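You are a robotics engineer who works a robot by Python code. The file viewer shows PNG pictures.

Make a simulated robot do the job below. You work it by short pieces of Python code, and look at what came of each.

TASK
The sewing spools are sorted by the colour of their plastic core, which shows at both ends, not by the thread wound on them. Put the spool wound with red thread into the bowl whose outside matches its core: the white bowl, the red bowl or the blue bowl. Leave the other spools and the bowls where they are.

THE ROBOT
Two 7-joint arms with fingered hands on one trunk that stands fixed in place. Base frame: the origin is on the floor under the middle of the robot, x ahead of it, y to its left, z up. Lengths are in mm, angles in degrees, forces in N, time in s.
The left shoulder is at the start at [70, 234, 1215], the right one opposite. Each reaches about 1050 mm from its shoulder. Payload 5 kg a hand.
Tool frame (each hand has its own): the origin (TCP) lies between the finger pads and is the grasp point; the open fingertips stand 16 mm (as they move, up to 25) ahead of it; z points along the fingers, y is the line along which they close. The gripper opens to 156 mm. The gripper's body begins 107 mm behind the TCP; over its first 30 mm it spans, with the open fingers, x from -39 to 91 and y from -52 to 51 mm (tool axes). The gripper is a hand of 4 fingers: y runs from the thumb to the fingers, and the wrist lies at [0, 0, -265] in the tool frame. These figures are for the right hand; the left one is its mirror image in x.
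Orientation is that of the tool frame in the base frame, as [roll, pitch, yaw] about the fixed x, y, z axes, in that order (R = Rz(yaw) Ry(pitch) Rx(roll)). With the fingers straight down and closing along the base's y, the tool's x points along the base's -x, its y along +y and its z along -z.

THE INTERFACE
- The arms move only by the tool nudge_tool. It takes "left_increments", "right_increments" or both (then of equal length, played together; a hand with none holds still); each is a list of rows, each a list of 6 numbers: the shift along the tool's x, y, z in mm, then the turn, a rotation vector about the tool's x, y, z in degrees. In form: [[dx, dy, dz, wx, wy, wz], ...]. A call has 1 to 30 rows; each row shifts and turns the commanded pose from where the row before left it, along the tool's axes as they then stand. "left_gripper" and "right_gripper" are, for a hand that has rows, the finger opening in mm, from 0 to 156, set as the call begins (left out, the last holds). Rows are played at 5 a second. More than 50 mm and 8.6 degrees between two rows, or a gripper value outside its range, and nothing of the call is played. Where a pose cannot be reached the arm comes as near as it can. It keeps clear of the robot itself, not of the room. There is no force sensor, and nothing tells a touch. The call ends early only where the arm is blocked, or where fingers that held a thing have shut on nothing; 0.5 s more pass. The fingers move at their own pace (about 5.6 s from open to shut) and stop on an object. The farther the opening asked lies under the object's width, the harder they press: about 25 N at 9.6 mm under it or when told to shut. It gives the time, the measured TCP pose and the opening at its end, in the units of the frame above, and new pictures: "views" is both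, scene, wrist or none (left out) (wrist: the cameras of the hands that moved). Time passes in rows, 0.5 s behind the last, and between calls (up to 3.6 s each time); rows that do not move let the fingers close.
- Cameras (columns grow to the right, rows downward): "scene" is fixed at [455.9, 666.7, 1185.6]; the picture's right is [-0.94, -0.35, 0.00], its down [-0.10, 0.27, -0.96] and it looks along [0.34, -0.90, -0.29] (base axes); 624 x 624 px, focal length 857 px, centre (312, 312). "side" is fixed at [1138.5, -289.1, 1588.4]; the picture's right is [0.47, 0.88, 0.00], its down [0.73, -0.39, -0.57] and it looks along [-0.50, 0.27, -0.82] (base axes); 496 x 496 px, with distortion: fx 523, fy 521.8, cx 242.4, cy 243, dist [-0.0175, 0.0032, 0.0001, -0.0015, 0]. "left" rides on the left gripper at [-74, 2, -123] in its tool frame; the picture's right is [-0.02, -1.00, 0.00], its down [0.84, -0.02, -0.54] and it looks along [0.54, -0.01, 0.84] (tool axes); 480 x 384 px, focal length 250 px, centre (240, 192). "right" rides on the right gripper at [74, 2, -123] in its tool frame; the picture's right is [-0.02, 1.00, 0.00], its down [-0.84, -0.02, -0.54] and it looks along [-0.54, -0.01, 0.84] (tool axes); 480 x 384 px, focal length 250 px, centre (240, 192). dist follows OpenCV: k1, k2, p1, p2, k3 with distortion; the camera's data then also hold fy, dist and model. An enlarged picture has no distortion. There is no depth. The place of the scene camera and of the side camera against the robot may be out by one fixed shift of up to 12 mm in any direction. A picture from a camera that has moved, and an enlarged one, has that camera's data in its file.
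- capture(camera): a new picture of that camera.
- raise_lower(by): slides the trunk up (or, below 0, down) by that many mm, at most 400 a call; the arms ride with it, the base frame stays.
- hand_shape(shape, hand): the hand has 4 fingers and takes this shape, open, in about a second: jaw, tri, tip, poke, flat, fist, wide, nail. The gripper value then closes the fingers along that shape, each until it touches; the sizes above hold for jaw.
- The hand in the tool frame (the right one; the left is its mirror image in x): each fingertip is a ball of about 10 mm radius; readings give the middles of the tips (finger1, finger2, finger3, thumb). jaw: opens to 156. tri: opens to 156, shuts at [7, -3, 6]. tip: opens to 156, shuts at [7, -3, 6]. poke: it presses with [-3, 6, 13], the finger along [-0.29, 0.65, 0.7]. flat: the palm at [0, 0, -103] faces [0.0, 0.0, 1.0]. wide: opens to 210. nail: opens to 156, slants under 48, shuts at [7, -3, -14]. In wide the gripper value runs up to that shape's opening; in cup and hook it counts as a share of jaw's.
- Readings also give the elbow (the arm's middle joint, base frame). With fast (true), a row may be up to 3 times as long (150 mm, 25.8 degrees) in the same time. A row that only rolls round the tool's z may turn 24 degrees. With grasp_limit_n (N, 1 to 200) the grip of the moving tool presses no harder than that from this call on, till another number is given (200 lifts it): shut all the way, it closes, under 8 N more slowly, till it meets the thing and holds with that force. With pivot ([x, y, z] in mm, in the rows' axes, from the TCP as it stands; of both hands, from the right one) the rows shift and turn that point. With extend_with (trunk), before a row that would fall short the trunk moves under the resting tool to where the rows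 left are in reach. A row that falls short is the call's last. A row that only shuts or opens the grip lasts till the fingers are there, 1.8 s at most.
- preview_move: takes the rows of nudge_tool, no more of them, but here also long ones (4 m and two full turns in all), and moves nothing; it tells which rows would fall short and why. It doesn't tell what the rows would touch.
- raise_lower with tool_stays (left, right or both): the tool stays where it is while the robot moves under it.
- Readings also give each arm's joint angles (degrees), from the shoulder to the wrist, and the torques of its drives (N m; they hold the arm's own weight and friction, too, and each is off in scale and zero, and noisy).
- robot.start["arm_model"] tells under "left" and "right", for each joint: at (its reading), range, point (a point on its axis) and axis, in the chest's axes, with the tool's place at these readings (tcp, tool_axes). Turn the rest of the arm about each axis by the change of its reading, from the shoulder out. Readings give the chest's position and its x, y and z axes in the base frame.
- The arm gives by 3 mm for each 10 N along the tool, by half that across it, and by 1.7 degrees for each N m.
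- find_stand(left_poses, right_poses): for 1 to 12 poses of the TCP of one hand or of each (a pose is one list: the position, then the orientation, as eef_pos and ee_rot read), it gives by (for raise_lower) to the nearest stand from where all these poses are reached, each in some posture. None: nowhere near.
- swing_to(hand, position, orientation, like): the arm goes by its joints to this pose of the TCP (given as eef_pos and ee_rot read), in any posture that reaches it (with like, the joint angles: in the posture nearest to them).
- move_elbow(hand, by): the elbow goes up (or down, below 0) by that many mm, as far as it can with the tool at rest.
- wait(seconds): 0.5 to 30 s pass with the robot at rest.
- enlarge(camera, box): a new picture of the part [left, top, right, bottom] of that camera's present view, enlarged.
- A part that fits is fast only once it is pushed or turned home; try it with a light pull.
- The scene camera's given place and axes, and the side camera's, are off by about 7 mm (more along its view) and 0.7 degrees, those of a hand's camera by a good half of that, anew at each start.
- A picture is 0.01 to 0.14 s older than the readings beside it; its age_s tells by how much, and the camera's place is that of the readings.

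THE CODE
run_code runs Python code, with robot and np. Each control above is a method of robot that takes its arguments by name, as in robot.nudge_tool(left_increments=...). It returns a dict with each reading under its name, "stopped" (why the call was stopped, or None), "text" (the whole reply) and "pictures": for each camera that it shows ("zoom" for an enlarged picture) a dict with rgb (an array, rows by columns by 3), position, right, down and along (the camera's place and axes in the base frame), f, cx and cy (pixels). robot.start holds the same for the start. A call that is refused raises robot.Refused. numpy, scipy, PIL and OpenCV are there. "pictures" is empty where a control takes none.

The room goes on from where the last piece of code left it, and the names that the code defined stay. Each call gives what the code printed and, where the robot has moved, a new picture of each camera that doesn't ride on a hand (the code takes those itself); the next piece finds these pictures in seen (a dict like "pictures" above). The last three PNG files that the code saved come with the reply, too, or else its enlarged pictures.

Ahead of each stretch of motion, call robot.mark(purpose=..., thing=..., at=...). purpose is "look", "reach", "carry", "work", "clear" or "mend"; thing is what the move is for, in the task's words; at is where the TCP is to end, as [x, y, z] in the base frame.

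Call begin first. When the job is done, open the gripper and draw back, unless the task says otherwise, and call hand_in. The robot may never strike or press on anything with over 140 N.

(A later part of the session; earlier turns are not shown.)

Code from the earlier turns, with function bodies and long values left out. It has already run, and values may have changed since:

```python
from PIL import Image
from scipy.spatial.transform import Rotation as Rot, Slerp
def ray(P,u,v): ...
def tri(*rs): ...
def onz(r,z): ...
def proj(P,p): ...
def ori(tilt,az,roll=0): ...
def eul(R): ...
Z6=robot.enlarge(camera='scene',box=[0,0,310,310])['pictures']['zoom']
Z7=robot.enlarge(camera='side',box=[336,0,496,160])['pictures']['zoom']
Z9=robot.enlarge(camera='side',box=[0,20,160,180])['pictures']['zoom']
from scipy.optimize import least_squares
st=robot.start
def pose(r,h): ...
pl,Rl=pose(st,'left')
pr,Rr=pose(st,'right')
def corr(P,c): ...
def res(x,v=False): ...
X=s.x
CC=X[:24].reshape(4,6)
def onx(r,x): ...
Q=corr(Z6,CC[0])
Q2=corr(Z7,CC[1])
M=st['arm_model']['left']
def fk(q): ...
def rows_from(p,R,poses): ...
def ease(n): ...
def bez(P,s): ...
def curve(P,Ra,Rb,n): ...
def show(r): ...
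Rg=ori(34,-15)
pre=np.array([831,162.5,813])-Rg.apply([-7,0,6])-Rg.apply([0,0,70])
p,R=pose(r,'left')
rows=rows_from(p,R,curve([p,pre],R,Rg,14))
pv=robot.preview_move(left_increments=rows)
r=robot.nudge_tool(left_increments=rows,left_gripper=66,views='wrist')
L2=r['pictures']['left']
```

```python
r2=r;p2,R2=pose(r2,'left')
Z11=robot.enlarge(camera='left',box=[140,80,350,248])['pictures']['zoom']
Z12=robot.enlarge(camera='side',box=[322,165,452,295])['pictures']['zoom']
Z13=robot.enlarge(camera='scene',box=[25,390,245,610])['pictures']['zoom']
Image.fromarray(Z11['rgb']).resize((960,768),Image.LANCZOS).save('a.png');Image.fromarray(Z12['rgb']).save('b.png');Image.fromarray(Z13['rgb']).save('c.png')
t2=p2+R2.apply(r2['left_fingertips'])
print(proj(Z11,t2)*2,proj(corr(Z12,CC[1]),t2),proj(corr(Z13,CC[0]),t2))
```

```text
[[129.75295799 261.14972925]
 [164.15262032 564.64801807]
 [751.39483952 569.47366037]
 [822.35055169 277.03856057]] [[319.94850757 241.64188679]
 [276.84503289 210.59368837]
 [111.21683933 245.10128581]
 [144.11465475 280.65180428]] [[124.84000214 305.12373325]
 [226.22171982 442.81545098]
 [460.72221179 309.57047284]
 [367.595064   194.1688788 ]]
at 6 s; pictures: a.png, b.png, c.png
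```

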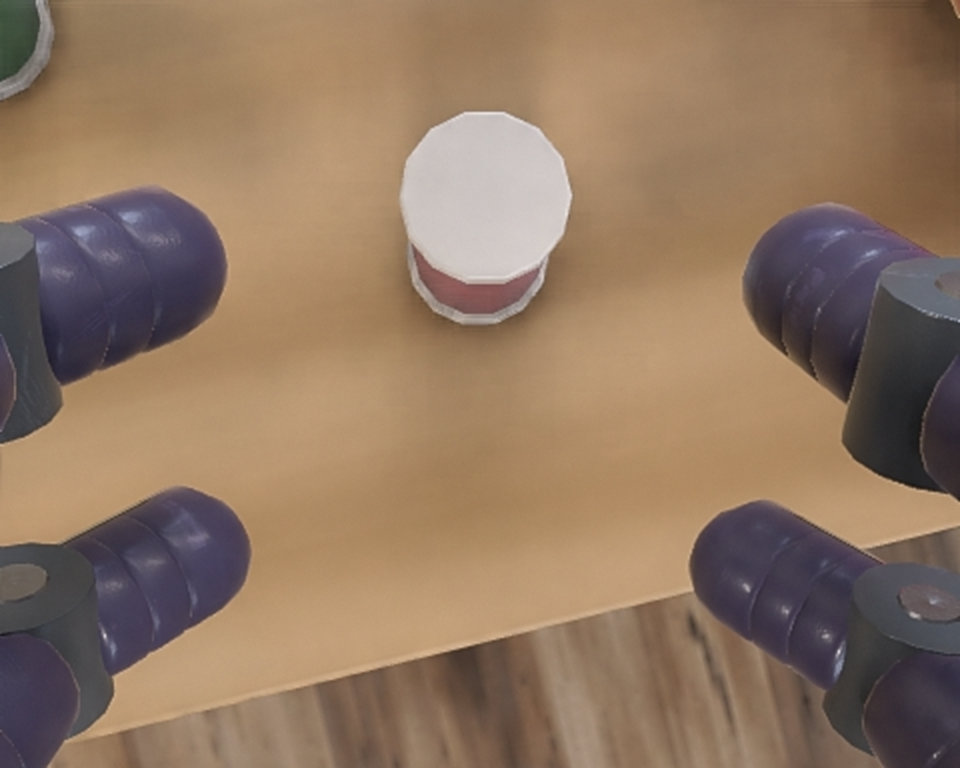

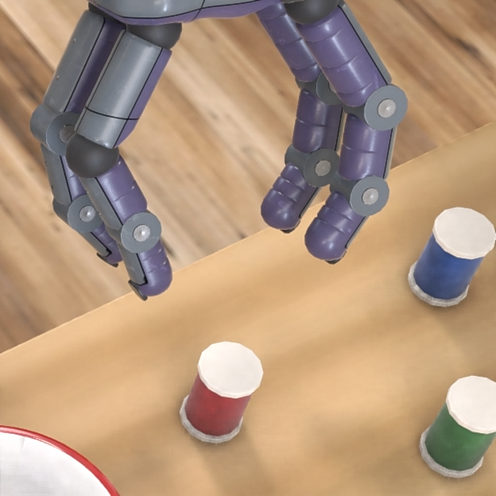

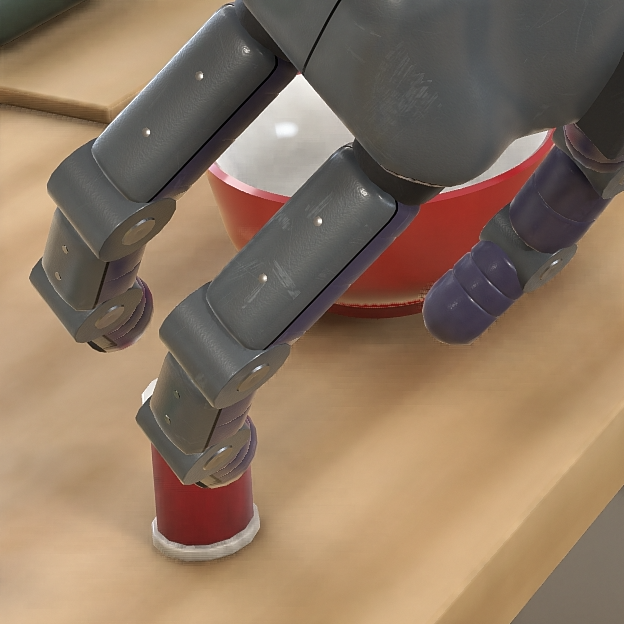

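```python
def corrL(P,c,R):
    A=R*Rl.inv();return corr(P,np.r_[A.apply(c[:3]),A.apply(c[3:])])
t2=p2+R2.apply([[-22.3,41.5,6],[22,42,6],[22,-41.7,6.3],[-22,-43.3,7.7]])
new=[(0,Z13,t2[0],(115,312)),(0,Z13,t2[1],(217,447)),(0,Z13,t2[2],(456,311)),
(1,Z12,t2[0],(327,238)),(1,Z12,t2[1],(283,209)),(1,Z12,t2[3],(150,275))]
def res2(x):
    o=list(res(x));C=x[:24].reshape(4,6);sp=x[24:27];zb=x[27]
    for c,P,p,uv in new:
        Q=corr(P,C[c]);o+=list((proj(Q,p)-uv)/P['f']*((p-P['position'])@P['along'])/0.7)
    Q=corrL(Z11,C[2],R2)
    for p,uv in [(t2[0],(149,261)),(t2[1],(185,550)),(t2[2],(754,563)),(t2[3],(820,278)),(sp,(486.5,195)),(np.r_[sp[:2],zb],(479,254))]:
        o+=list((proj(Q,p)-np.array(uv)/2)/Q['f']*((p-Q['position'])@Q['along'])/0.5)
    return np.array(o)
s=least_squares(res2,X);X2=s.x;CC2=X2[:24].reshape(4,6)
np.set_printoptions(suppress=True)
print(CC2.round(2),X2[24:].round(1),res2(X2)[-24:].round(1))
Q=corrL(Z11,CC2[2],R2)
print(onz(ray(Q,486.5/2,195/2),X2[26]),onz(ray(Z11,486.5/2,195/2),X2[26]),np.linalg.norm(onz(ray(Q,401/2,195/2),X2[26])-onz(ray(Q,572/2,195/2),X2[26])))
```

```text
[[ 4.38 -8.72  0.96 -0.07  0.79  0.46]
 [15.29 -4.74 16.63 -0.02  0.18  0.06]
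 [ 2.8   2.15  7.22 -0.07 -0.1   0.09]
 [-8.51  6.18  2.04 -0.2  -0.01 -0.1 ]] [ 830.5  160.2  823.9  779.7  860.3 -169.5  839.7   75.1  785.8   35.
  860.6   10.3  834.7   60.2] [ 1.1 -0.5  1.1 -0.2  0.5  0.8 -1.6  0.9 -1.4  0.3 -0.9  2.3  2.4  1.7
  1.5  0.8 -0.9 -0.6 -0.9  0.3  0.1  0.1 -0.   0.7]
[830.6 160.2 823.9] [829.4 159.  823.9] 30.027320892813616
at 6 s; pictures: none, as the robot has not moved
```

```python
PIN=np.array([22,0,6.])
G=np.array([830.3,160.0,809.5])-Rg.apply(PIN)
Rp=ori(34,-27)
PL=np.array([858,-168,819.5])-Rp.apply(PIN)
path=curve([p2,G],R2,Rg,9)
carry=curve([G,G+[0,0,130],PL+[0,30,130],PL+[0,0,40]],Rg,Rp,18)
pv=robot.preview_move(left_increments=rows_from(p2,R2,path+carry+[(PL,Rp)]));print(pv['text'],G,PL)
if pv['text'].startswith('every row'):
    robot.mark(purpose='reach',thing='spool wound with red thread',at=G.round().tolist())
    r=robot.nudge_tool(left_increments=rows_from(p2,R2,path),left_gripper=44,views='wrist');show(r)
    L3=r['pictures']['left'];Image.fromarray(L3['rgb']).resize((960,768)).save('c.png')
    p3,R3=pose(r,'left');print((p3+R3.apply(r['left_fingertips'])).round(1))
    Image.fromarray(robot.enlarge(camera='side',box=[335,210,435,310])['pictures']['zoom']['rgb']).save('b.png')
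    Image.fromarray(robot.enlarge(camera='scene',box=[0,424,200,624])['pictures']['zoom']['rgb']).save('a.png')
```

```text
every row is in reach
left fingertips at the last pose, as now bent (base frame): [[908.0, -147.0, 847.0], [876.0, -130.0, 822.0], [837.0, -205.0, 823.0], [870.0, -223.0, 847.0]] [844.67652045 156.14782296 826.77646931] [ 871.26144634 -174.75704441  836.77646931]
stopped None
clock 8.4
left_eef_pos [844.2, 155.8, 828.4]
left_ee_rot [-179.5, 33.9, 165.0]
left_finger_gap 44.4
left_fingertips [[-22.7, 32.0, 6.3], [22.4, 32.1, 6.0], [21.8, -32.4, 5.8], [-22.1, -31.8, 6.3]]
left_joint angles [70.6, 38.8, -64.3, 72.3, -116.5, 64.6, -74.9]
left_elbow [349.1, 429.9, 1009.7]
chest position [-0.4, -0.9, 1094.9]
[[874.2 180.8 835.6]
 [837.9 190.7 810.7]
 [821.3 128.3 811.7]
 [856.9 119.4 835.7]]
at 8 s; pictures: scene, side, c.png, b.png, a.png
```

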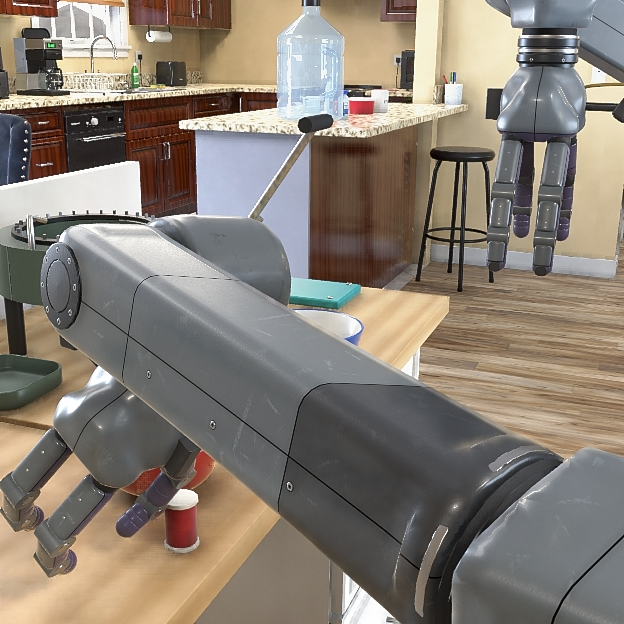

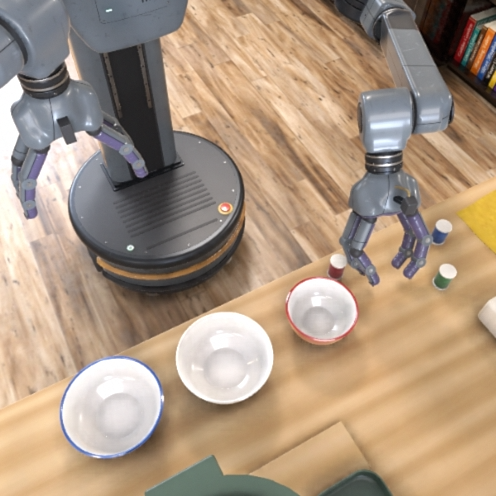

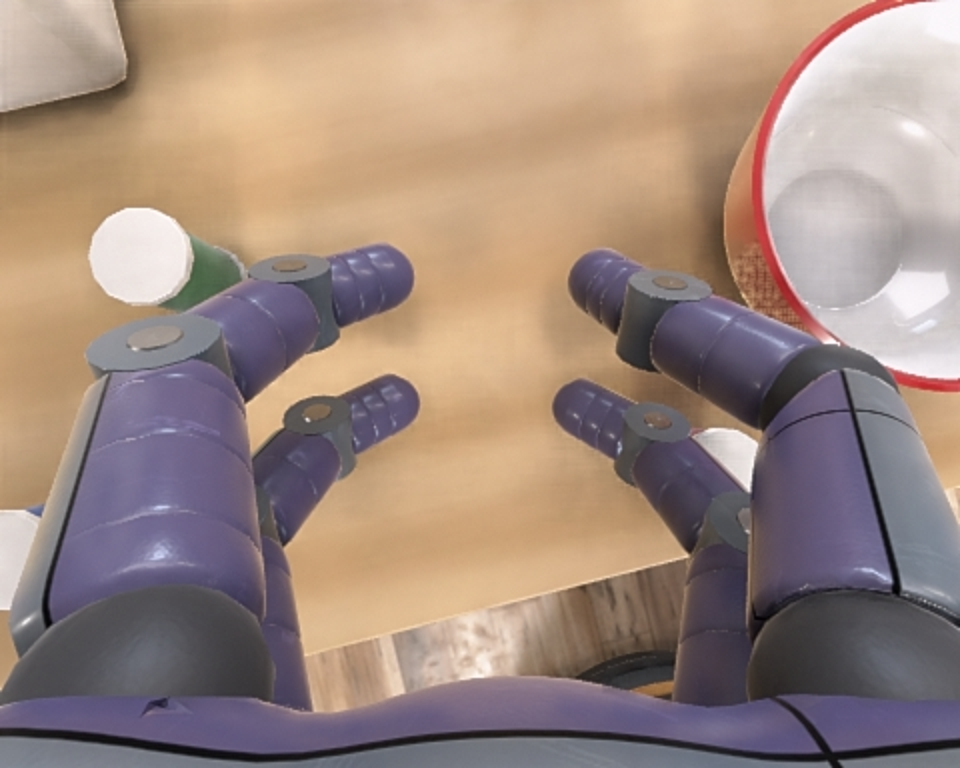

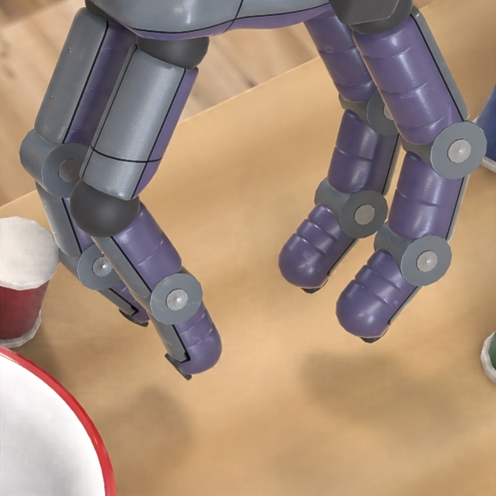

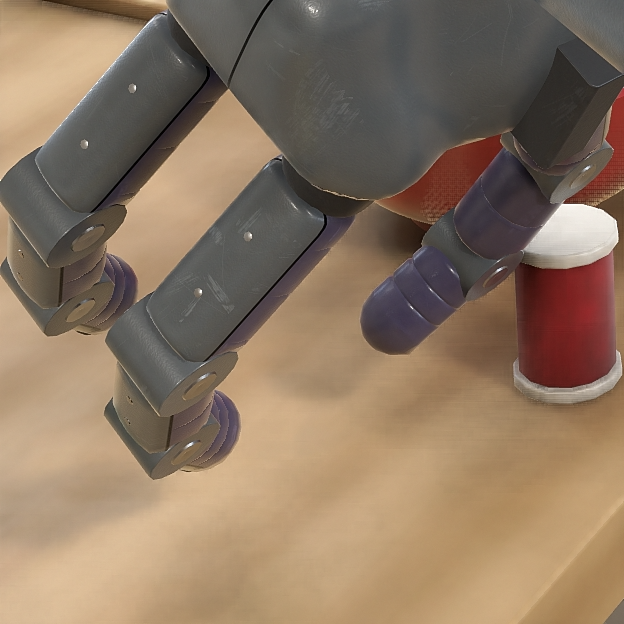

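```python
r3=r
Z14=robot.enlarge(camera='scene',box=[130,470,234,574])['pictures']['zoom']
Z15=robot.enlarge(camera='side',box=[275,235,395,355])['pictures']['zoom']
Z16=robot.enlarge(camera='left',box=[270,120,480,288])['pictures']['zoom']
Image.fromarray(Z14['rgb']).save('a.png');Image.fromarray(Z15['rgb']).resize((992,992),Image.LANCZOS).save('b.png');Image.fromarray(Z16['rgb']).resize((960,768),Image.LANCZOS).save('c.png')
```

```text
at 8 s; pictures: a.png, b.png, c.png
```

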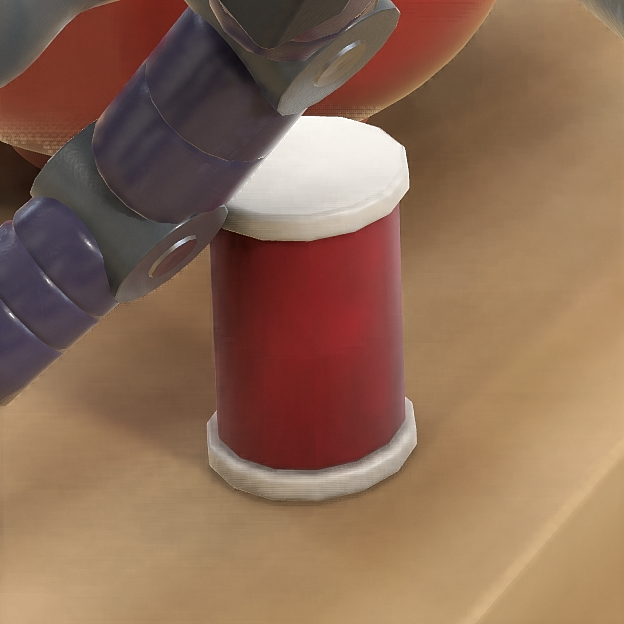

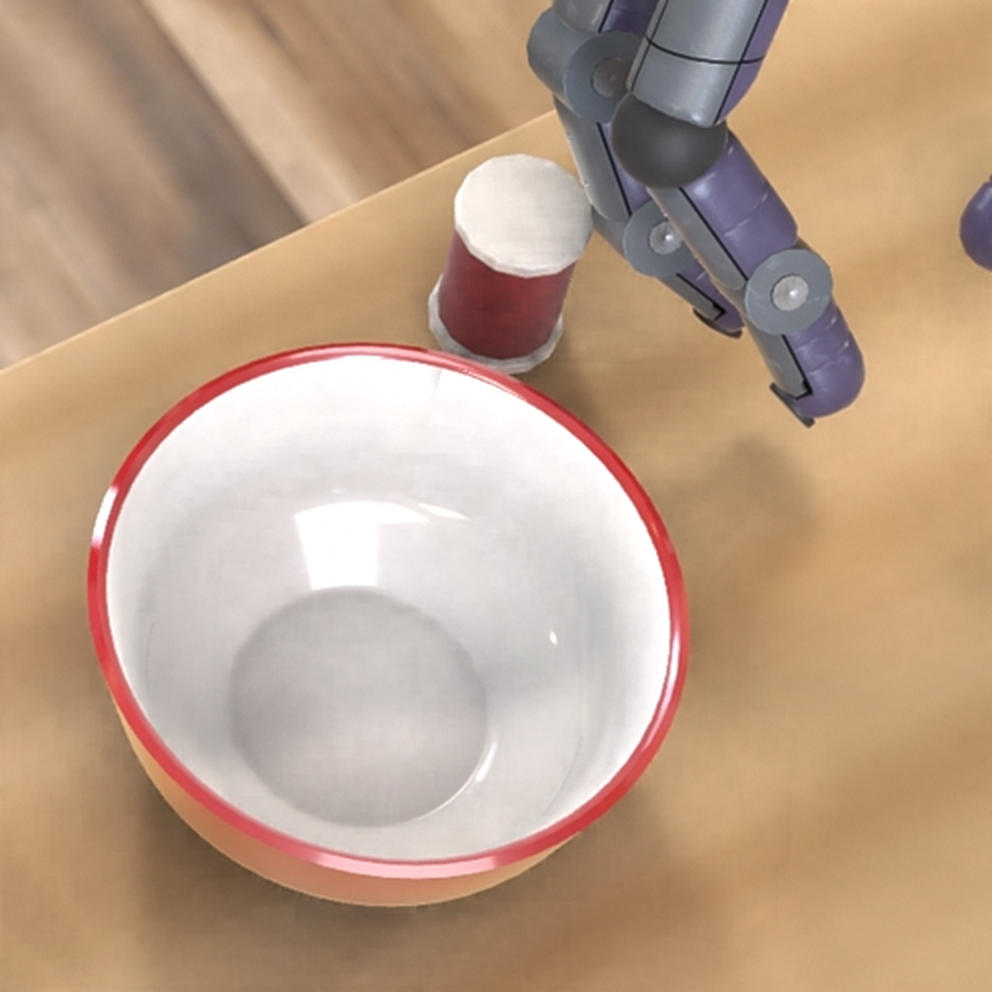

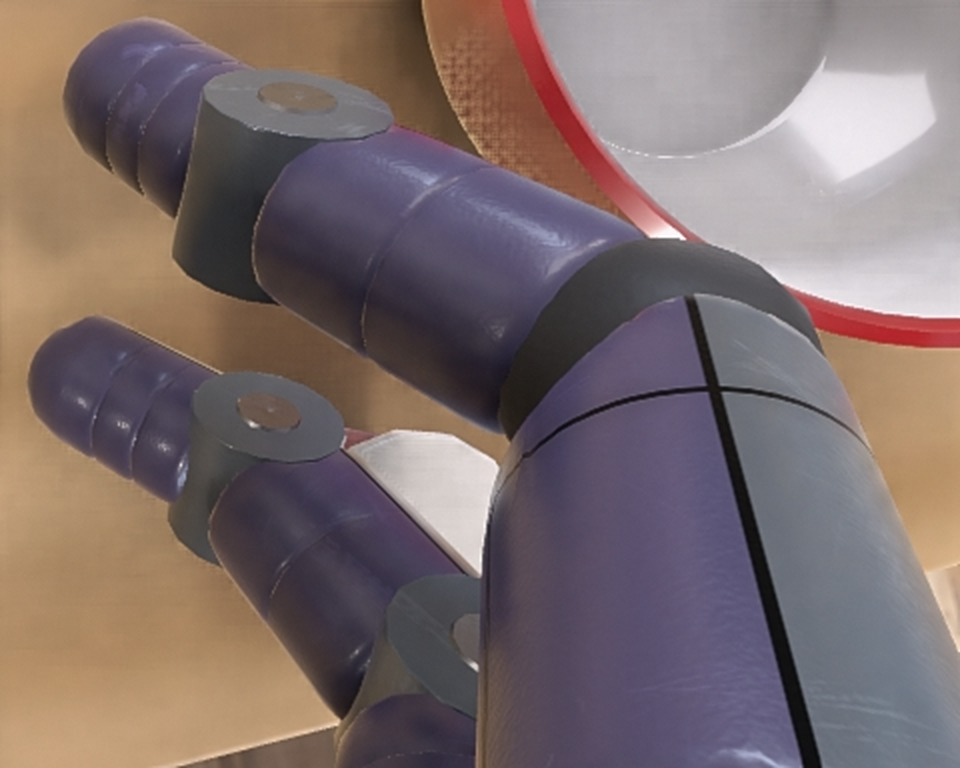

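```python
A=corr(Z14,CC2[0]);B=corr(Z15,CC2[1])
print('top',tri(ray(A,305,169),ray(B,523.5/2,213.5/2)),'bot',tri(ray(A,311.5,441),ray(B,496/2,315/2)))
print(onz(ray(B,523.5/2,213.5/2),823.9),onz(ray(A,311.5,441),779.7))
print('old',onz(ray(corr(Z12,CC2[1]),230.5,368.5),823.9))
Q=corrL(Z16,CC2[2],R3)
E=np.array([onz(ray(Q,u/2,v/2),823.9) for u,v in [(350,448),(393,431),(449,435),(497,461)]]);print(E)
sp=onz(ray(B,523.5/2,213.5/2),823.9);print(np.linalg.norm(E-sp,axis=1))
print('red rim',[round(np.linalg.norm(onz(ray(B,u/2,v/2),834.7)[:2]-X2[34:36]),1) for u,v in [(87,590),(690,630),(360,342),(410,878)]])
def onplane(r,p,n):
    o,d=r;return o+d*((p-o)@n)/(d@n)
n=R3.apply([1,0,0])
for nm,uv,xx in (('th dip',(790,293),-33),('f3 dip',(663,238),11),('f3 pip',(612,77),10),('th pip',(669,131),-22)):
    print(nm,R3.inv().apply(onplane(ray(B,uv[0]/2,uv[1]/2),p3+n*xx,n)-p3).round(1))
Q=corrL(L3,CC2[2],R3)
for nm,uv,xx in (('f1 dip',(289,265),-33),('f1 pip',(155,337),-34),('f2 dip',(317,412),11),('f3 dip',(656,420),11)):
    print(nm,R3.inv().apply(onplane(ray(Q,uv[0]/2,uv[1]/2),p3+n*xx,n)-p3).round(1))
print('green',onz(ray(Q,141/2,256/2),823.9))
```

```text
top (array([791.7,  92. , 823.8]), [np.float64(0.1), np.float64(0.1)]) bot (array([791.4,  92.7, 780.7]), [np.float64(0.1), np.float64(0.1)])
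[791.8  92.  823.9] [792.3  91.4 779.7]
old [830.4 160.1 823.9]
[[806.9  96.4 823.9]
 [807.7  90.1 823.9]
 [805.3  82.7 823.9]
 [800.3  77.2 823.9]]
[15.72800051 16.01311962 16.39329131 17.06722004]
red rim [np.float64(59.8), np.float64(60.5), np.float64(60.5), np.float64(59.7)]
th dip [-33.  -42.3 -16.7]
f3 dip [ 11.  -51.7 -12.3]
f3 pip [ 10.  -61.7 -51.9]
th pip [-22.  -62.3 -52.3]
f1 dip [-33.   48.3  -9.4]
f1 pip [-34.   58.6 -50.5]
f2 dip [ 11.   47.5 -10.8]
f3 dip [ 11.  -52.4 -11. ]
green [901.8 248.5 823.9]
at 8 s; pictures: none, as the robot has not moved
```

```python
def hand_pts(g):
    out=[]
    for xs,sg,th in ((-22,1,0),(22,1,0),(22,-1,0),(-22,-1,1)):
        d=(g-44)/2;tip=np.array([32+d,6.]);dip=np.array([(43 if th else 51)+.75*d,-16.7 if th else -11]);pip=np.array([61+.45*d,-51.5]);mcp=np.array([35,-106.5])
        P=[]
        for u in np.linspace(0,2*np.pi,16,endpoint=False):
            for v in np.linspace(-1.4,1.4,8):P.append([xs+10.5*np.sin(v),tip[0]+10.5*np.cos(v)*np.cos(u),tip[1]+10.5*np.cos(v)*np.sin(u)])
            for c,rad,h in ((dip,10.5,10.5),(pip,12,12)):
                for x in(-h,0,h):P.append([xs+x,c[0]+rad*np.cos(u),c[1]+rad*np.sin(u)])
            for a,b,rad in ((tip,dip,10.5),(dip,pip,12),(pip,mcp,13)):
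                e=(b-a)/np.linalg.norm(b-a);nn=np.array([-e[1],e[0]])
                for s_ in np.linspace(0,1,8):
                    c=a+(b-a)*s_+nn*rad*np.cos(u);P.append([xs+rad*np.sin(u),*c])
        for x in(-4,4):P.append([xs+x,tip[0]+1,19])
        P=np.array(P);P[:,1]*=sg;out.append(P)
    return np.vstack(out)
def d_prof(W,c,prof):
    q=np.c_[np.hypot(W[:,0]-c[0],W[:,1]-c[1]),W[:,2]];m=1e9
    for a,b in zip(prof[:-1],prof[1:]):
        a=np.array(a,float);b=np.array(b,float);t=np.clip((q-a)@(b-a)/((b-a)@(b-a)),0,1);m=min(m,np.linalg.norm(q-a-t[:,None]*(b-a),axis=1).min())
    return m-1.5
WB=(860.3,-169.5);RB=(860.6,10.3)
wp=[(73.7,838.5),(63,810),(50,793),(35,784.5),(0,784.5)];rp=[(58.8,833.3),(51,807),(41,792),(28,784),(0,784)]
def d_spool(W,c,top=824):
    a=np.hypot(W[:,0]-c[0],W[:,1]-c[1])-15;b=W[:,2]-top
    return np.where((a<0)&(b<0),np.maximum(a,b),np.hypot(np.maximum(a,0),np.maximum(b,0))).min()
H={g:hand_pts(g) for g in(20,26,38,44)}
SP=np.array([792.,91.7,811])
for t in (34,38,42,45,48,52):
    row=[]
    for az in(-40,-45,-50,-55,-60):
        R=ori(t,az);row.append(round(min(d_prof(SP+R.apply(H[g]-PIN),RB,rp) for g in(20,44)),1))
    R=ori(t,-27);f=np.array([np.cos(np.radians(-27)),np.sin(np.radians(-27)),0])
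    print(t,np.array(row),'white',np.array([round(d_prof(np.r_[WB,820]+f*o+R.apply(H[38]-PIN),WB,wp),1) for o in(0,5,10,15)]))
```

```text
34 [-1.2  0.6  2.6  0.5 -1.3] white [5.9 7.  6.3 2.1]
38 [-0.4  1.9  4.4  1.7 -0.4] white [5.1 6.4 7.3 4.3]
42 [0.3 2.5 5.2 2.4 0.2] white [3.5 5.  6.5 6.7]
45 [2.4 4.3 6.7 4.2 2.3] white [1.9 3.7 4.7 5.7]
48 [4.9 6.6 8.8 6.5 4.8] white [0.6 2.2 2.5 3.8]
52 [ 8.3  9.9 11.8  9.8  8.3] white [-1.4  0.1 -0.3  1. ]
at 8 s; pictures: none, as the robot has not moved
```

```python
Rg2=ori(43,-50);Rp=ori(41.5,-27)
f2=np.array([np.cos(np.radians(-50)),np.sin(np.radians(-50)),0])
a=p3+R3.apply(PIN);b=SP+[0,0,26]-f2*13
def pin2tcp(path):return [(p-R.apply(PIN),R) for p,R in path]
CP=[a,a+[-6,4,48],b+[0,0,24]-f2*12,b]
hop=pin2tcp(curve(CP,R3,Rg2,13))
cl=np.array([[d_spool(W,SP),d_prof(W,RB,rp),d_spool(W,(901,250)),d_spool(W,(821,310))] for W in [p+R.apply(H[44]) for p,R in pin2tcp(curve(CP,R3,Rg2,40))]])
print(cl[::3].round(1),cl.min(0))
PLp=np.r_[WB,821]+f*10
rest=pin2tcp([(SP,Rg2)]+curve([SP,SP+[-10,10,120],PLp+[-30,30,130],PLp],Rg2,Rp,15))
pv=robot.preview_move(left_increments=rows_from(p3,R3,hop+rest));print(pv['text'])
if pv['text'].startswith('every row') and cl[3:].min()>=min(4,cl[0].min()-.3):
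    robot.mark(purpose='mend',thing='spool wound with red thread',at=hop[-1][0].round().tolist())
    r=robot.nudge_tool(left_increments=rows_from(p3,R3,hop),views='wrist');show(r)
    L4=r['pictures']['left'];Image.fromarray(L4['rgb']).resize((960,768)).save('c.png')
    p4,R4=pose(r,'left');print((p4+R4.apply(r['left_fingertips'])).round(1),hop[-1][0])
    Z17=robot.enlarge(camera='side',box=[275,205,395,325])['pictures']['zoom'];Image.fromarray(Z17['rgb']).save('b.png')
    Z18=robot.enlarge(camera='scene',box=[90,400,270,580])['pictures']['zoom'];Image.fromarray(Z18['rgb']).save('a.png')
```

```text
[[ -0.9  36.5  38.7  60.8]
 [ -0.5  37.8  40.6  61.3]
 [  1.   38.8  44.   62.9]
 [  5.9  40.   50.2  66.7]
 [ 12.4  41.3  57.8  72.8]
 [ 14.8  42.1  66.8  80.6]
 [ 13.3  42.8  76.   89.1]
 [ 15.1  43.3  85.7  97.5]
 [ 16.   43.5  94.9 105.2]
 [ 16.3  42.9 102.9 111.8]
 [ 17.7  41.1 108.7 116.5]
 [ 16.1  38.3 110.5 119.1]
 [ 14.   35.5 108.6 119.8]
 [ 13.1  34.2 107.6 119.8]] [-0.94155971 34.23255105 38.70920625 60.82820898]
every row is in reach
left fingertips at the last pose, as now bent (base frame): [[914.0, -160.0, 850.0], [884.0, -145.0, 820.0], [855.0, -202.0, 820.0], [885.0, -217.0, 849.0]]
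stopped None
clock 11.4
left_eef_pos [792.8, 94.0, 855.5]
left_ee_rot [179.7, 43.2, 129.7]
left_finger_gap 44.4
left_fingertips [[-22.7, 32.0, 6.3], [22.4, 32.1, 6.0], [21.8, -32.4, 5.8], [-22.1, -31.8, 6.3]]
left_joint angles [62.6, 43.7, -57.9, 78.3, -94.0, 57.8, -116.6]
left_elbow [319.2, 458.1, 985.2]
chest position [-0.3, -0.7, 1094.9]
[[830.7  98.5 866.6]
 [809.6 124.  835.9]
 [760.4  82.4 836.2]
 [781.5  57.9 865.9]] [791.35579265  92.46773642 856.39208613]
at 11 s; pictures: scene, side, c.png, b.png, a.png
```

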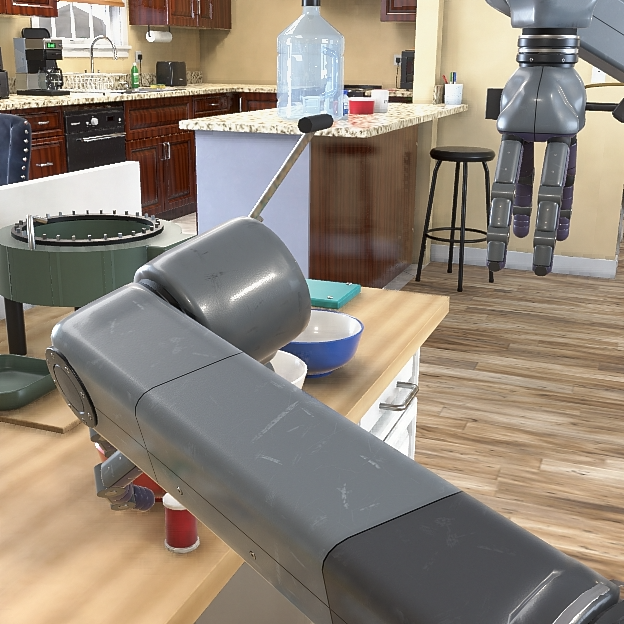

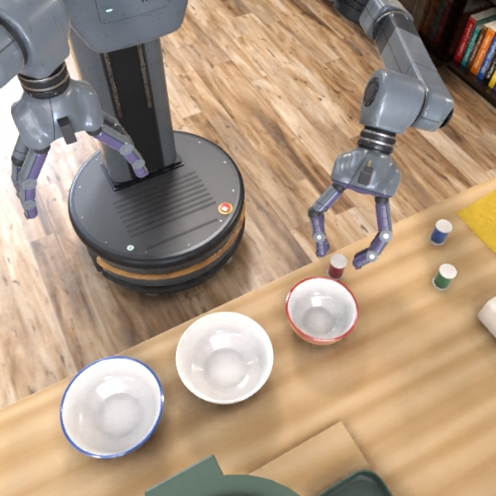

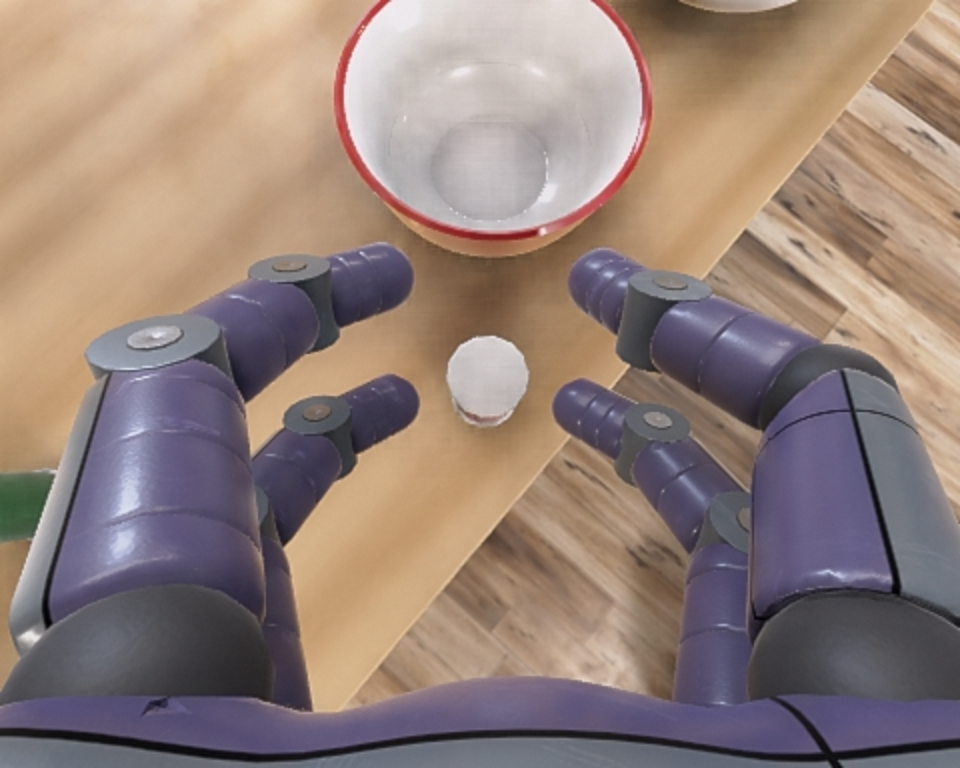

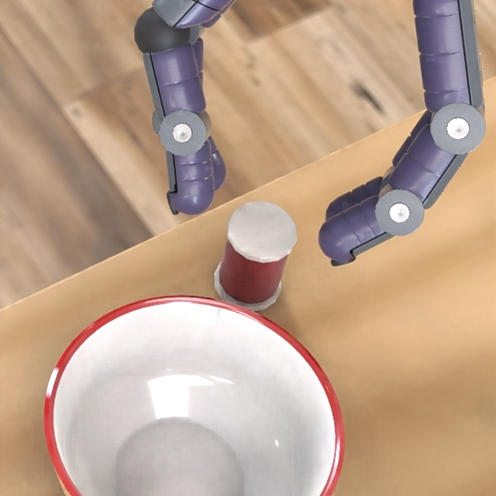

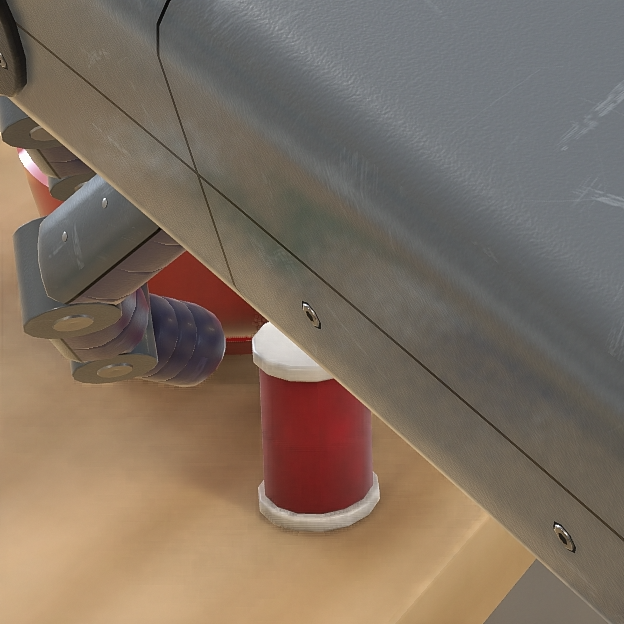

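```python
c=robot.capture(camera='left');print(c['text']);L5=c['pictures']['left'];print(L4['position'],L5['position'],L4['along'],L5['along'])
Q=corrL(L4,CC2[2],R4);print('hand cam',onz(ray(Q,487.5/2,376/2),823.9),'rim',onz(ray(Q,493/2,240/2),834.7))
print('side',onz(ray(corr(Z17,CC2[1]),262.5,230.5),823.9))
t4=p4+R4.apply(r['left_fingertips'])
print(proj(Q,t4)*2,proj(corr(Z17,CC2[1]),t4),proj(corr(Z18,CC2[0]),t4))
# commanded pose, by chaining all rows so far
pc,Rc=np.array([708.6,226.1,991.8]),Rl
for row in rows+rows_from(p2,R2,path)+rows_from(p3,R3,hop):
    pc=pc+Rc.apply(row[:3]);Rc=Rc*Rot.from_rotvec(row[3:],degrees=True)
print(pc,eul(Rc),p4)
```

```text
taken
[773.5 118.2 995.8] [773.5 118.2 995.8] [ 0.1059 -0.1396 -0.9846] [ 0.1059 -0.1396 -0.9846]
hand cam [792.4  91.9 823.9] rim [822.4  54.6 834.7]
side [791.9  92.3 823.9]
[[375.68905116 278.29629407]
 [387.06543153 406.64597858]
 [578.88365289 409.52174337]
 [596.73329914 285.63536998]] [[344.79550905 238.59522537]
 [352.12110907 216.6203213 ]
 [206.57464406 170.25911867]
 [194.24647014 190.12584951]] [[153.3382221  164.31135983]
 [177.66223073 342.68139907]
 [446.41377792 300.88525802]
 [413.04980479 133.74490865]]
[792.56873881  93.15815188 856.25195483] [179.75, 43.11, 129.89] [792.8  94.  855.5]
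at 11 s; pictures: none, as the robot has not moved
```

```python
SP=np.array([792.1,91.9,811])
ps=(p4+pc)/2
dn=pin2tcp(curve([ps+R4.apply(PIN),SP],R4,Rg2,5))
robot.mark(purpose='reach',thing='spool wound with red thread',at=dn[-1][0].round().tolist())
r=robot.nudge_tool(left_increments=rows_from(ps,R4,dn),views='wrist');show(r)
L6=r['pictures']['left'];Image.fromarray(L6['rgb']).resize((960,768)).save('c.png')
p5,R5=pose(r,'left');print((p5+R5.apply(r['left_fingertips'])).round(1),p5+R5.apply(PIN))
Z19=robot.enlarge(camera='side',box=[275,205,395,325])['pictures']['zoom'];Image.fromarray(Z19['rgb']).save('b.png')
Z20=robot.enlarge(camera='scene',box=[90,400,270,580])['pictures']['zoom'];Image.fromarray(Z20['rgb']).save('a.png')
```

```text
stopped None
clock 12.7
left_eef_pos [797.6, 82.8, 830.4]
left_ee_rot [-179.8, 43.0, 130.1]
left_finger_gap 44.4
left_fingertips [[-22.7, 32.0, 6.3], [22.4, 32.1, 6.0], [21.8, -32.4, 5.8], [-22.1, -31.8, 6.3]]
left_joint angles [61.6, 41.4, -58.7, 75.7, -94.5, 56.3, -117.5]
left_elbow [325.5, 443.4, 973.1]
chest position [-0.4, -0.9, 1094.9]
[[835.6  87.4 841.2]
 [814.3 112.8 810.7]
 [765.   71.1 811.4]
 [786.4  46.7 840.9]] [789.85590263  91.96389591 811.0079406 ]
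at 13 s; pictures: scene, side, c.png, b.png, a.png
```

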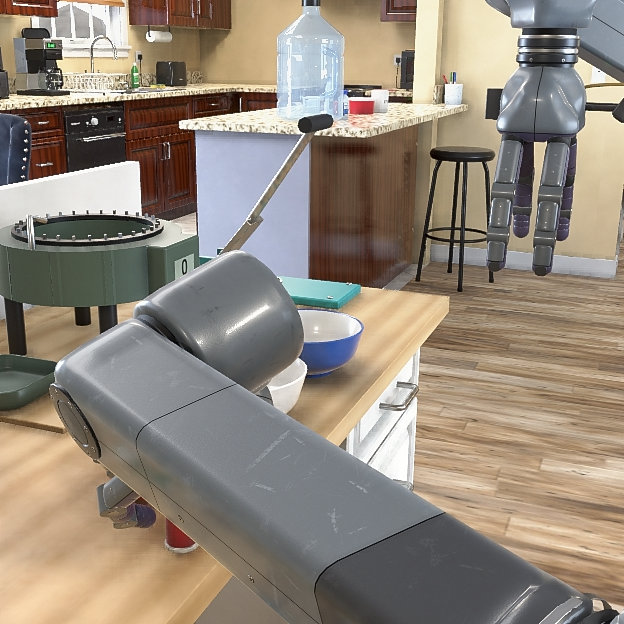

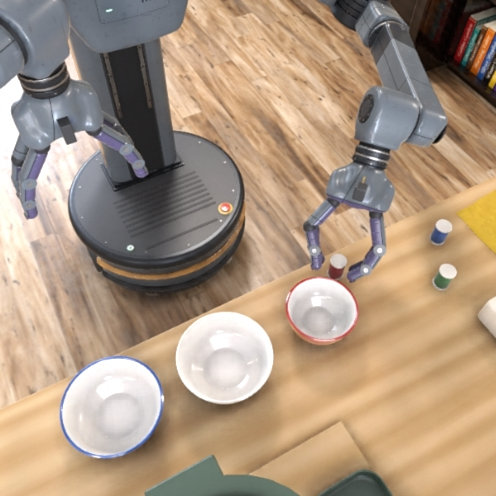

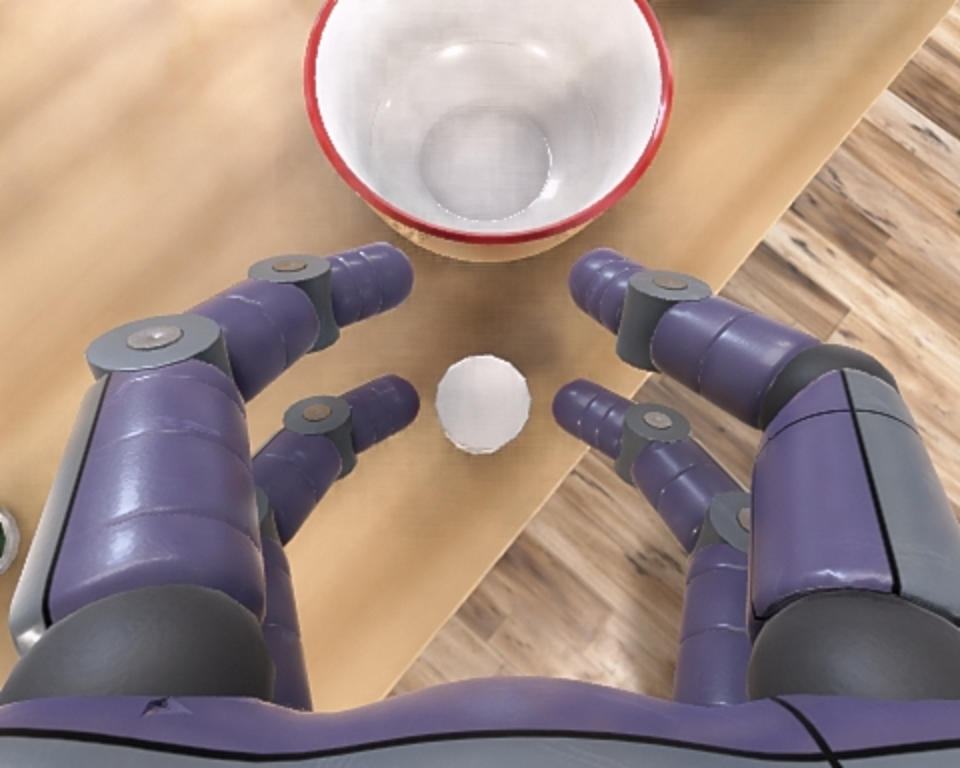

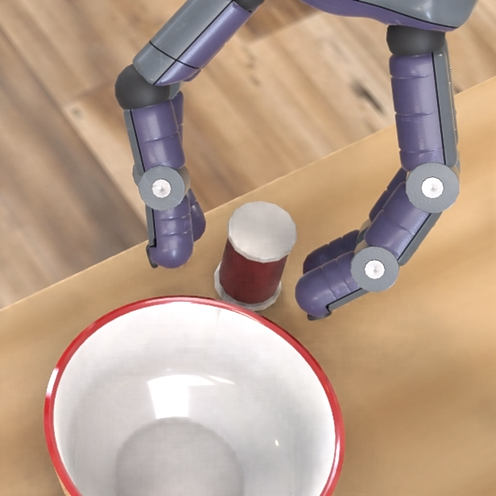

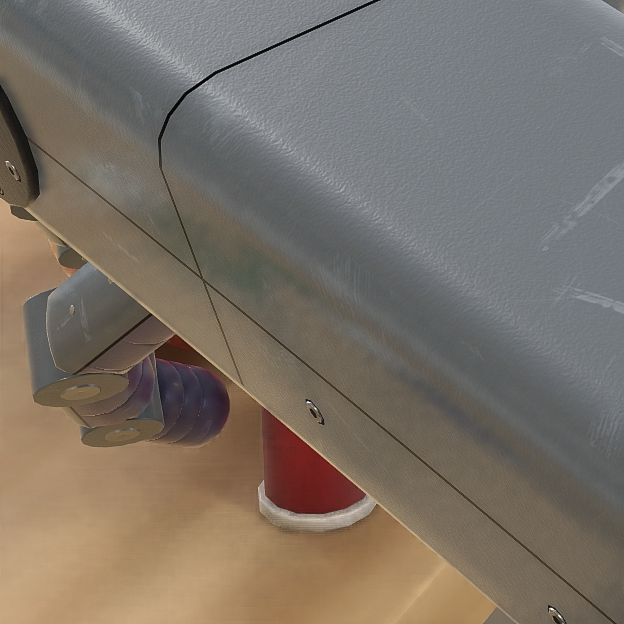

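```python
robot.mark(purpose='reach',thing='spool wound with red thread',at=p5.round().tolist())
r=robot.nudge_tool(left_increments=[[0,0,0,0,0,0]],left_gripper=18,grasp_limit_n=10,views='wrist');show(r);print(r['text'])
L7=r['pictures']['left'];Image.fromarray(L7['rgb']).resize((960,768)).save('c.png')
p6,R6=pose(r,'left');print((p6+R6.apply(r['left_fingertips'])).round(1),p6+R6.apply(PIN))
Z19=robot.enlarge(camera='side',box=[275,205,395,325])['pictures']['zoom'];Image.fromarray(Z19['rgb']).save('b.png')
Z20=robot.enlarge(camera='scene',box=[90,400,270,580])['pictures']['zoom'];Image.fromarray(Z20['rgb']).save('a.png')
```

```text
stopped None
clock 13.8
left_eef_pos [797.6, 82.8, 830.6]
left_ee_rot [-179.8, 43.0, 130.1]
left_finger_gap 19.5
left_fingertips [[-21.7, 18.5, 5.5], [22.3, 22.3, 6.6], [21.7, -21.7, 8.0], [-22.5, -19.4, 5.2]]
left_joint angles [61.6, 41.5, -58.7, 75.8, -94.5, 56.3, -117.5]
left_elbow [325.5, 443.4, 973.1]
chest position [-0.4, -0.8, 1094.9]
clock: 13.8
left_eef_pos: [797.6, 82.8, 830.6]
left_ee_rot: [-179.8, 43.0, 130.1]
left_finger_gap: 19.5
left_shape: tri
left_fingertips: [[-21.7, 18.5, 5.5], [22.3, 22.3, 6.6], [21.7, -21.7, 8.0], [-22.5, -19.4, 5.2]]
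left_joint angles: [61.6, 41.5, -58.7, 75.8, -94.5, 56.3, -117.5]
left_joint torques: [25.31, 3.29, 13.03, 4.33, 1.4, -0.7, 0.2]
left_elbow: [325.5, 443.4, 973.1]
right_eef_pos: [561.5, -256.2, 998.4]
right_ee_rot: [-180.0, 0.0, -179.9]
right_finger_gap: 155.9
right_shape: jaw
right_fingertips: [[21.5, 86.7, 6.5], [-22.2, 87.0, 6.6], [-22.2, -87.8, 6.7], [22.4, -86.8, 5.5]]
right_joint angles: [82.6, 58.4, -59.1, 97.2, -90.9, 114.9, 127.6]
right_joint torques: [22.8, 3.04, 14.23, 1.36, 0.92, -0.06, 0.15]
right_elbow: [281.0, -516.5, 1084.8]
left joints allow a turn about the tool's z of: [50.0, -290.0]
trunk travel left (down, up): [-481.0, 459.0]
chest position: [-0.4, -0.8, 1094.9]
chest axes: [[1.0, 0.0, -0.0001], [0.0, 1.0, 0.0], [0.0001, 0.0, 1.0]]
[[824.4  79.7 841.3]
 [807.1 106.1 810.5]
 [774.2  76.8 810. ]
 [795.6  55.  842.2]] [789.85590263  91.96389591 811.2079406 ]
at 14 s; pictures: scene, side, c.png, b.png, a.png
```

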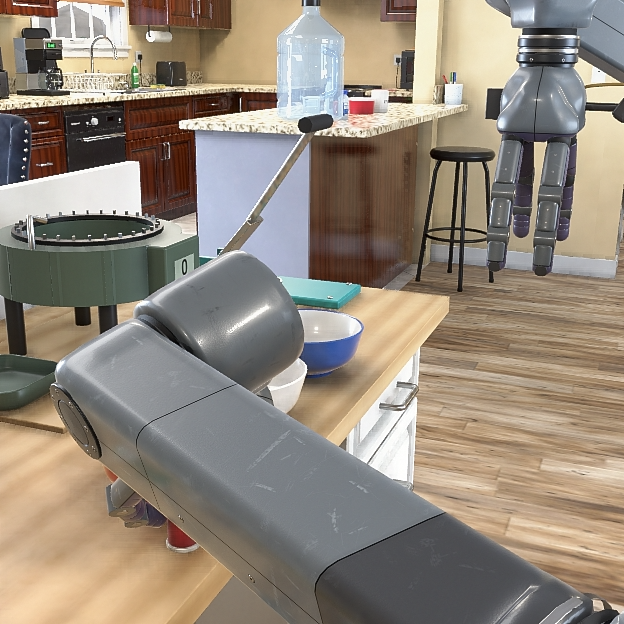

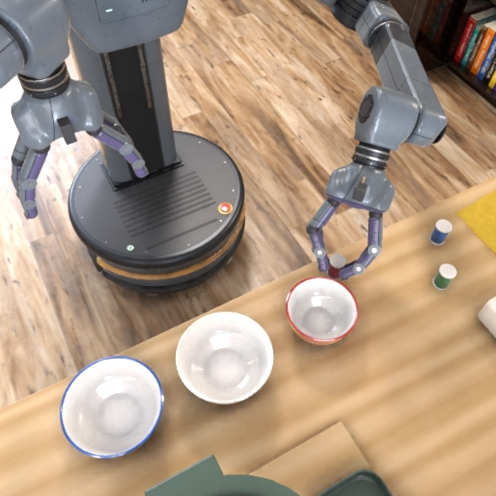

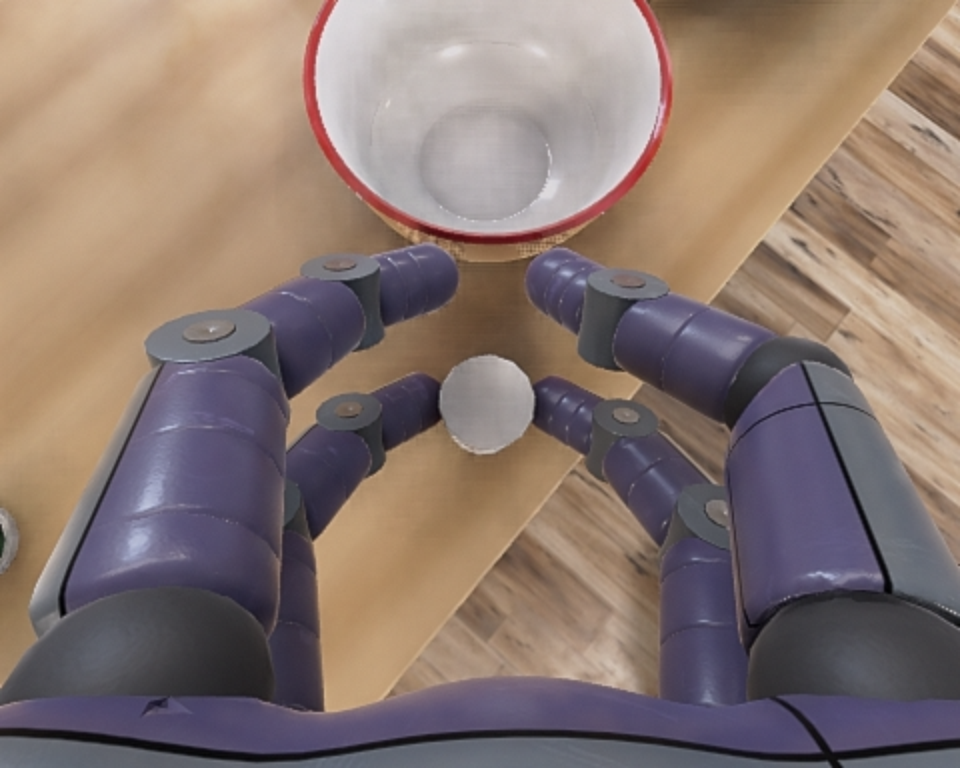

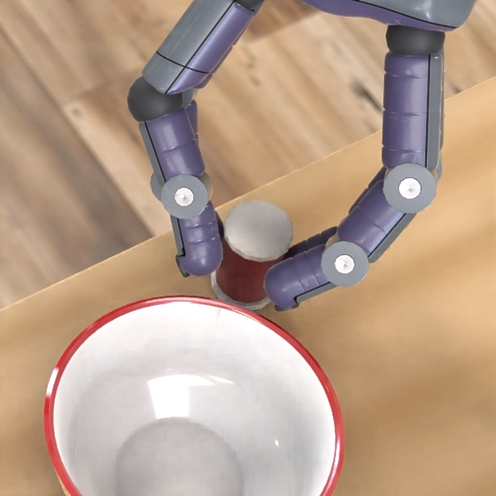

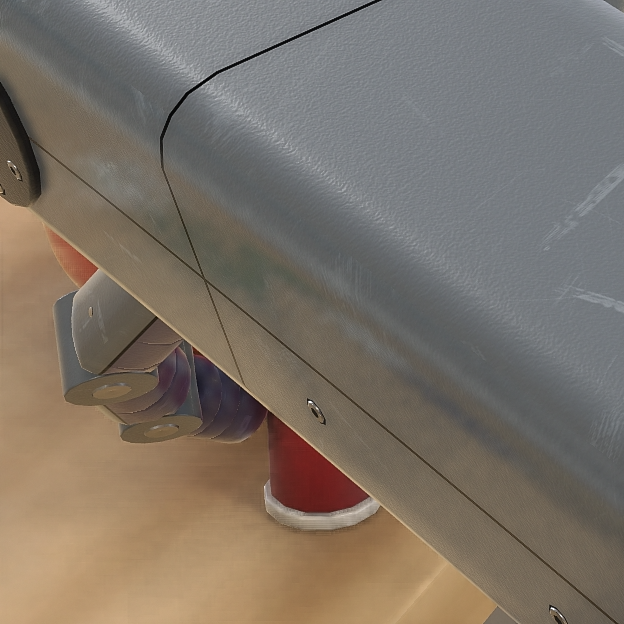

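```python
a=p6+R6.apply(PIN)
PLp=np.r_[WB,821.5]+f*10
robot.mark(purpose='carry',thing='spool wound with red thread',at=(PLp-Rp.apply(PIN)).round().tolist())
up=pin2tcp(curve([a,a+[0,0,45],a+[2,-8,72]],R6,ori(43,-48),7))
r=robot.nudge_tool(left_increments=rows_from(p6,R6,up),views='wrist');show(r)
L8=r['pictures']['left'];Image.fromarray(L8['rgb']).resize((960,768)).save('c.png')
p7,R7=pose(r,'left');print(p7+R7.apply(PIN))
Z21=robot.enlarge(camera='side',box=[285,175,405,295])['pictures']['zoom'];Image.fromarray(Z21['rgb']).save('b.png')
Z22=robot.enlarge(camera='scene',box=[90,330,270,510])['pictures']['zoom'];Image.fromarray(Z22['rgb']).save('a.png')
```

```text
stopped None
clock 15.7
left_eef_pos [801.5, 73.4, 901.2]
left_ee_rot [-179.7, 42.9, 132.4]
left_finger_gap 17.8
left_fingertips [[-21.7, 18.5, 5.5], [21.1, 20.8, 7.0], [21.8, -21.2, 7.0], [-21.9, -18.6, 7.6]]
left_joint angles [67.6, 40.9, -58.1, 77.4, -96.2, 61.3, -110.3]
left_elbow [337.8, 445.9, 1002.8]
chest position [-0.3, -0.9, 1094.9]
[793.36381397  82.26367059 881.82894374]
at 16 s; pictures: scene, side, c.png, b.png, a.png
```

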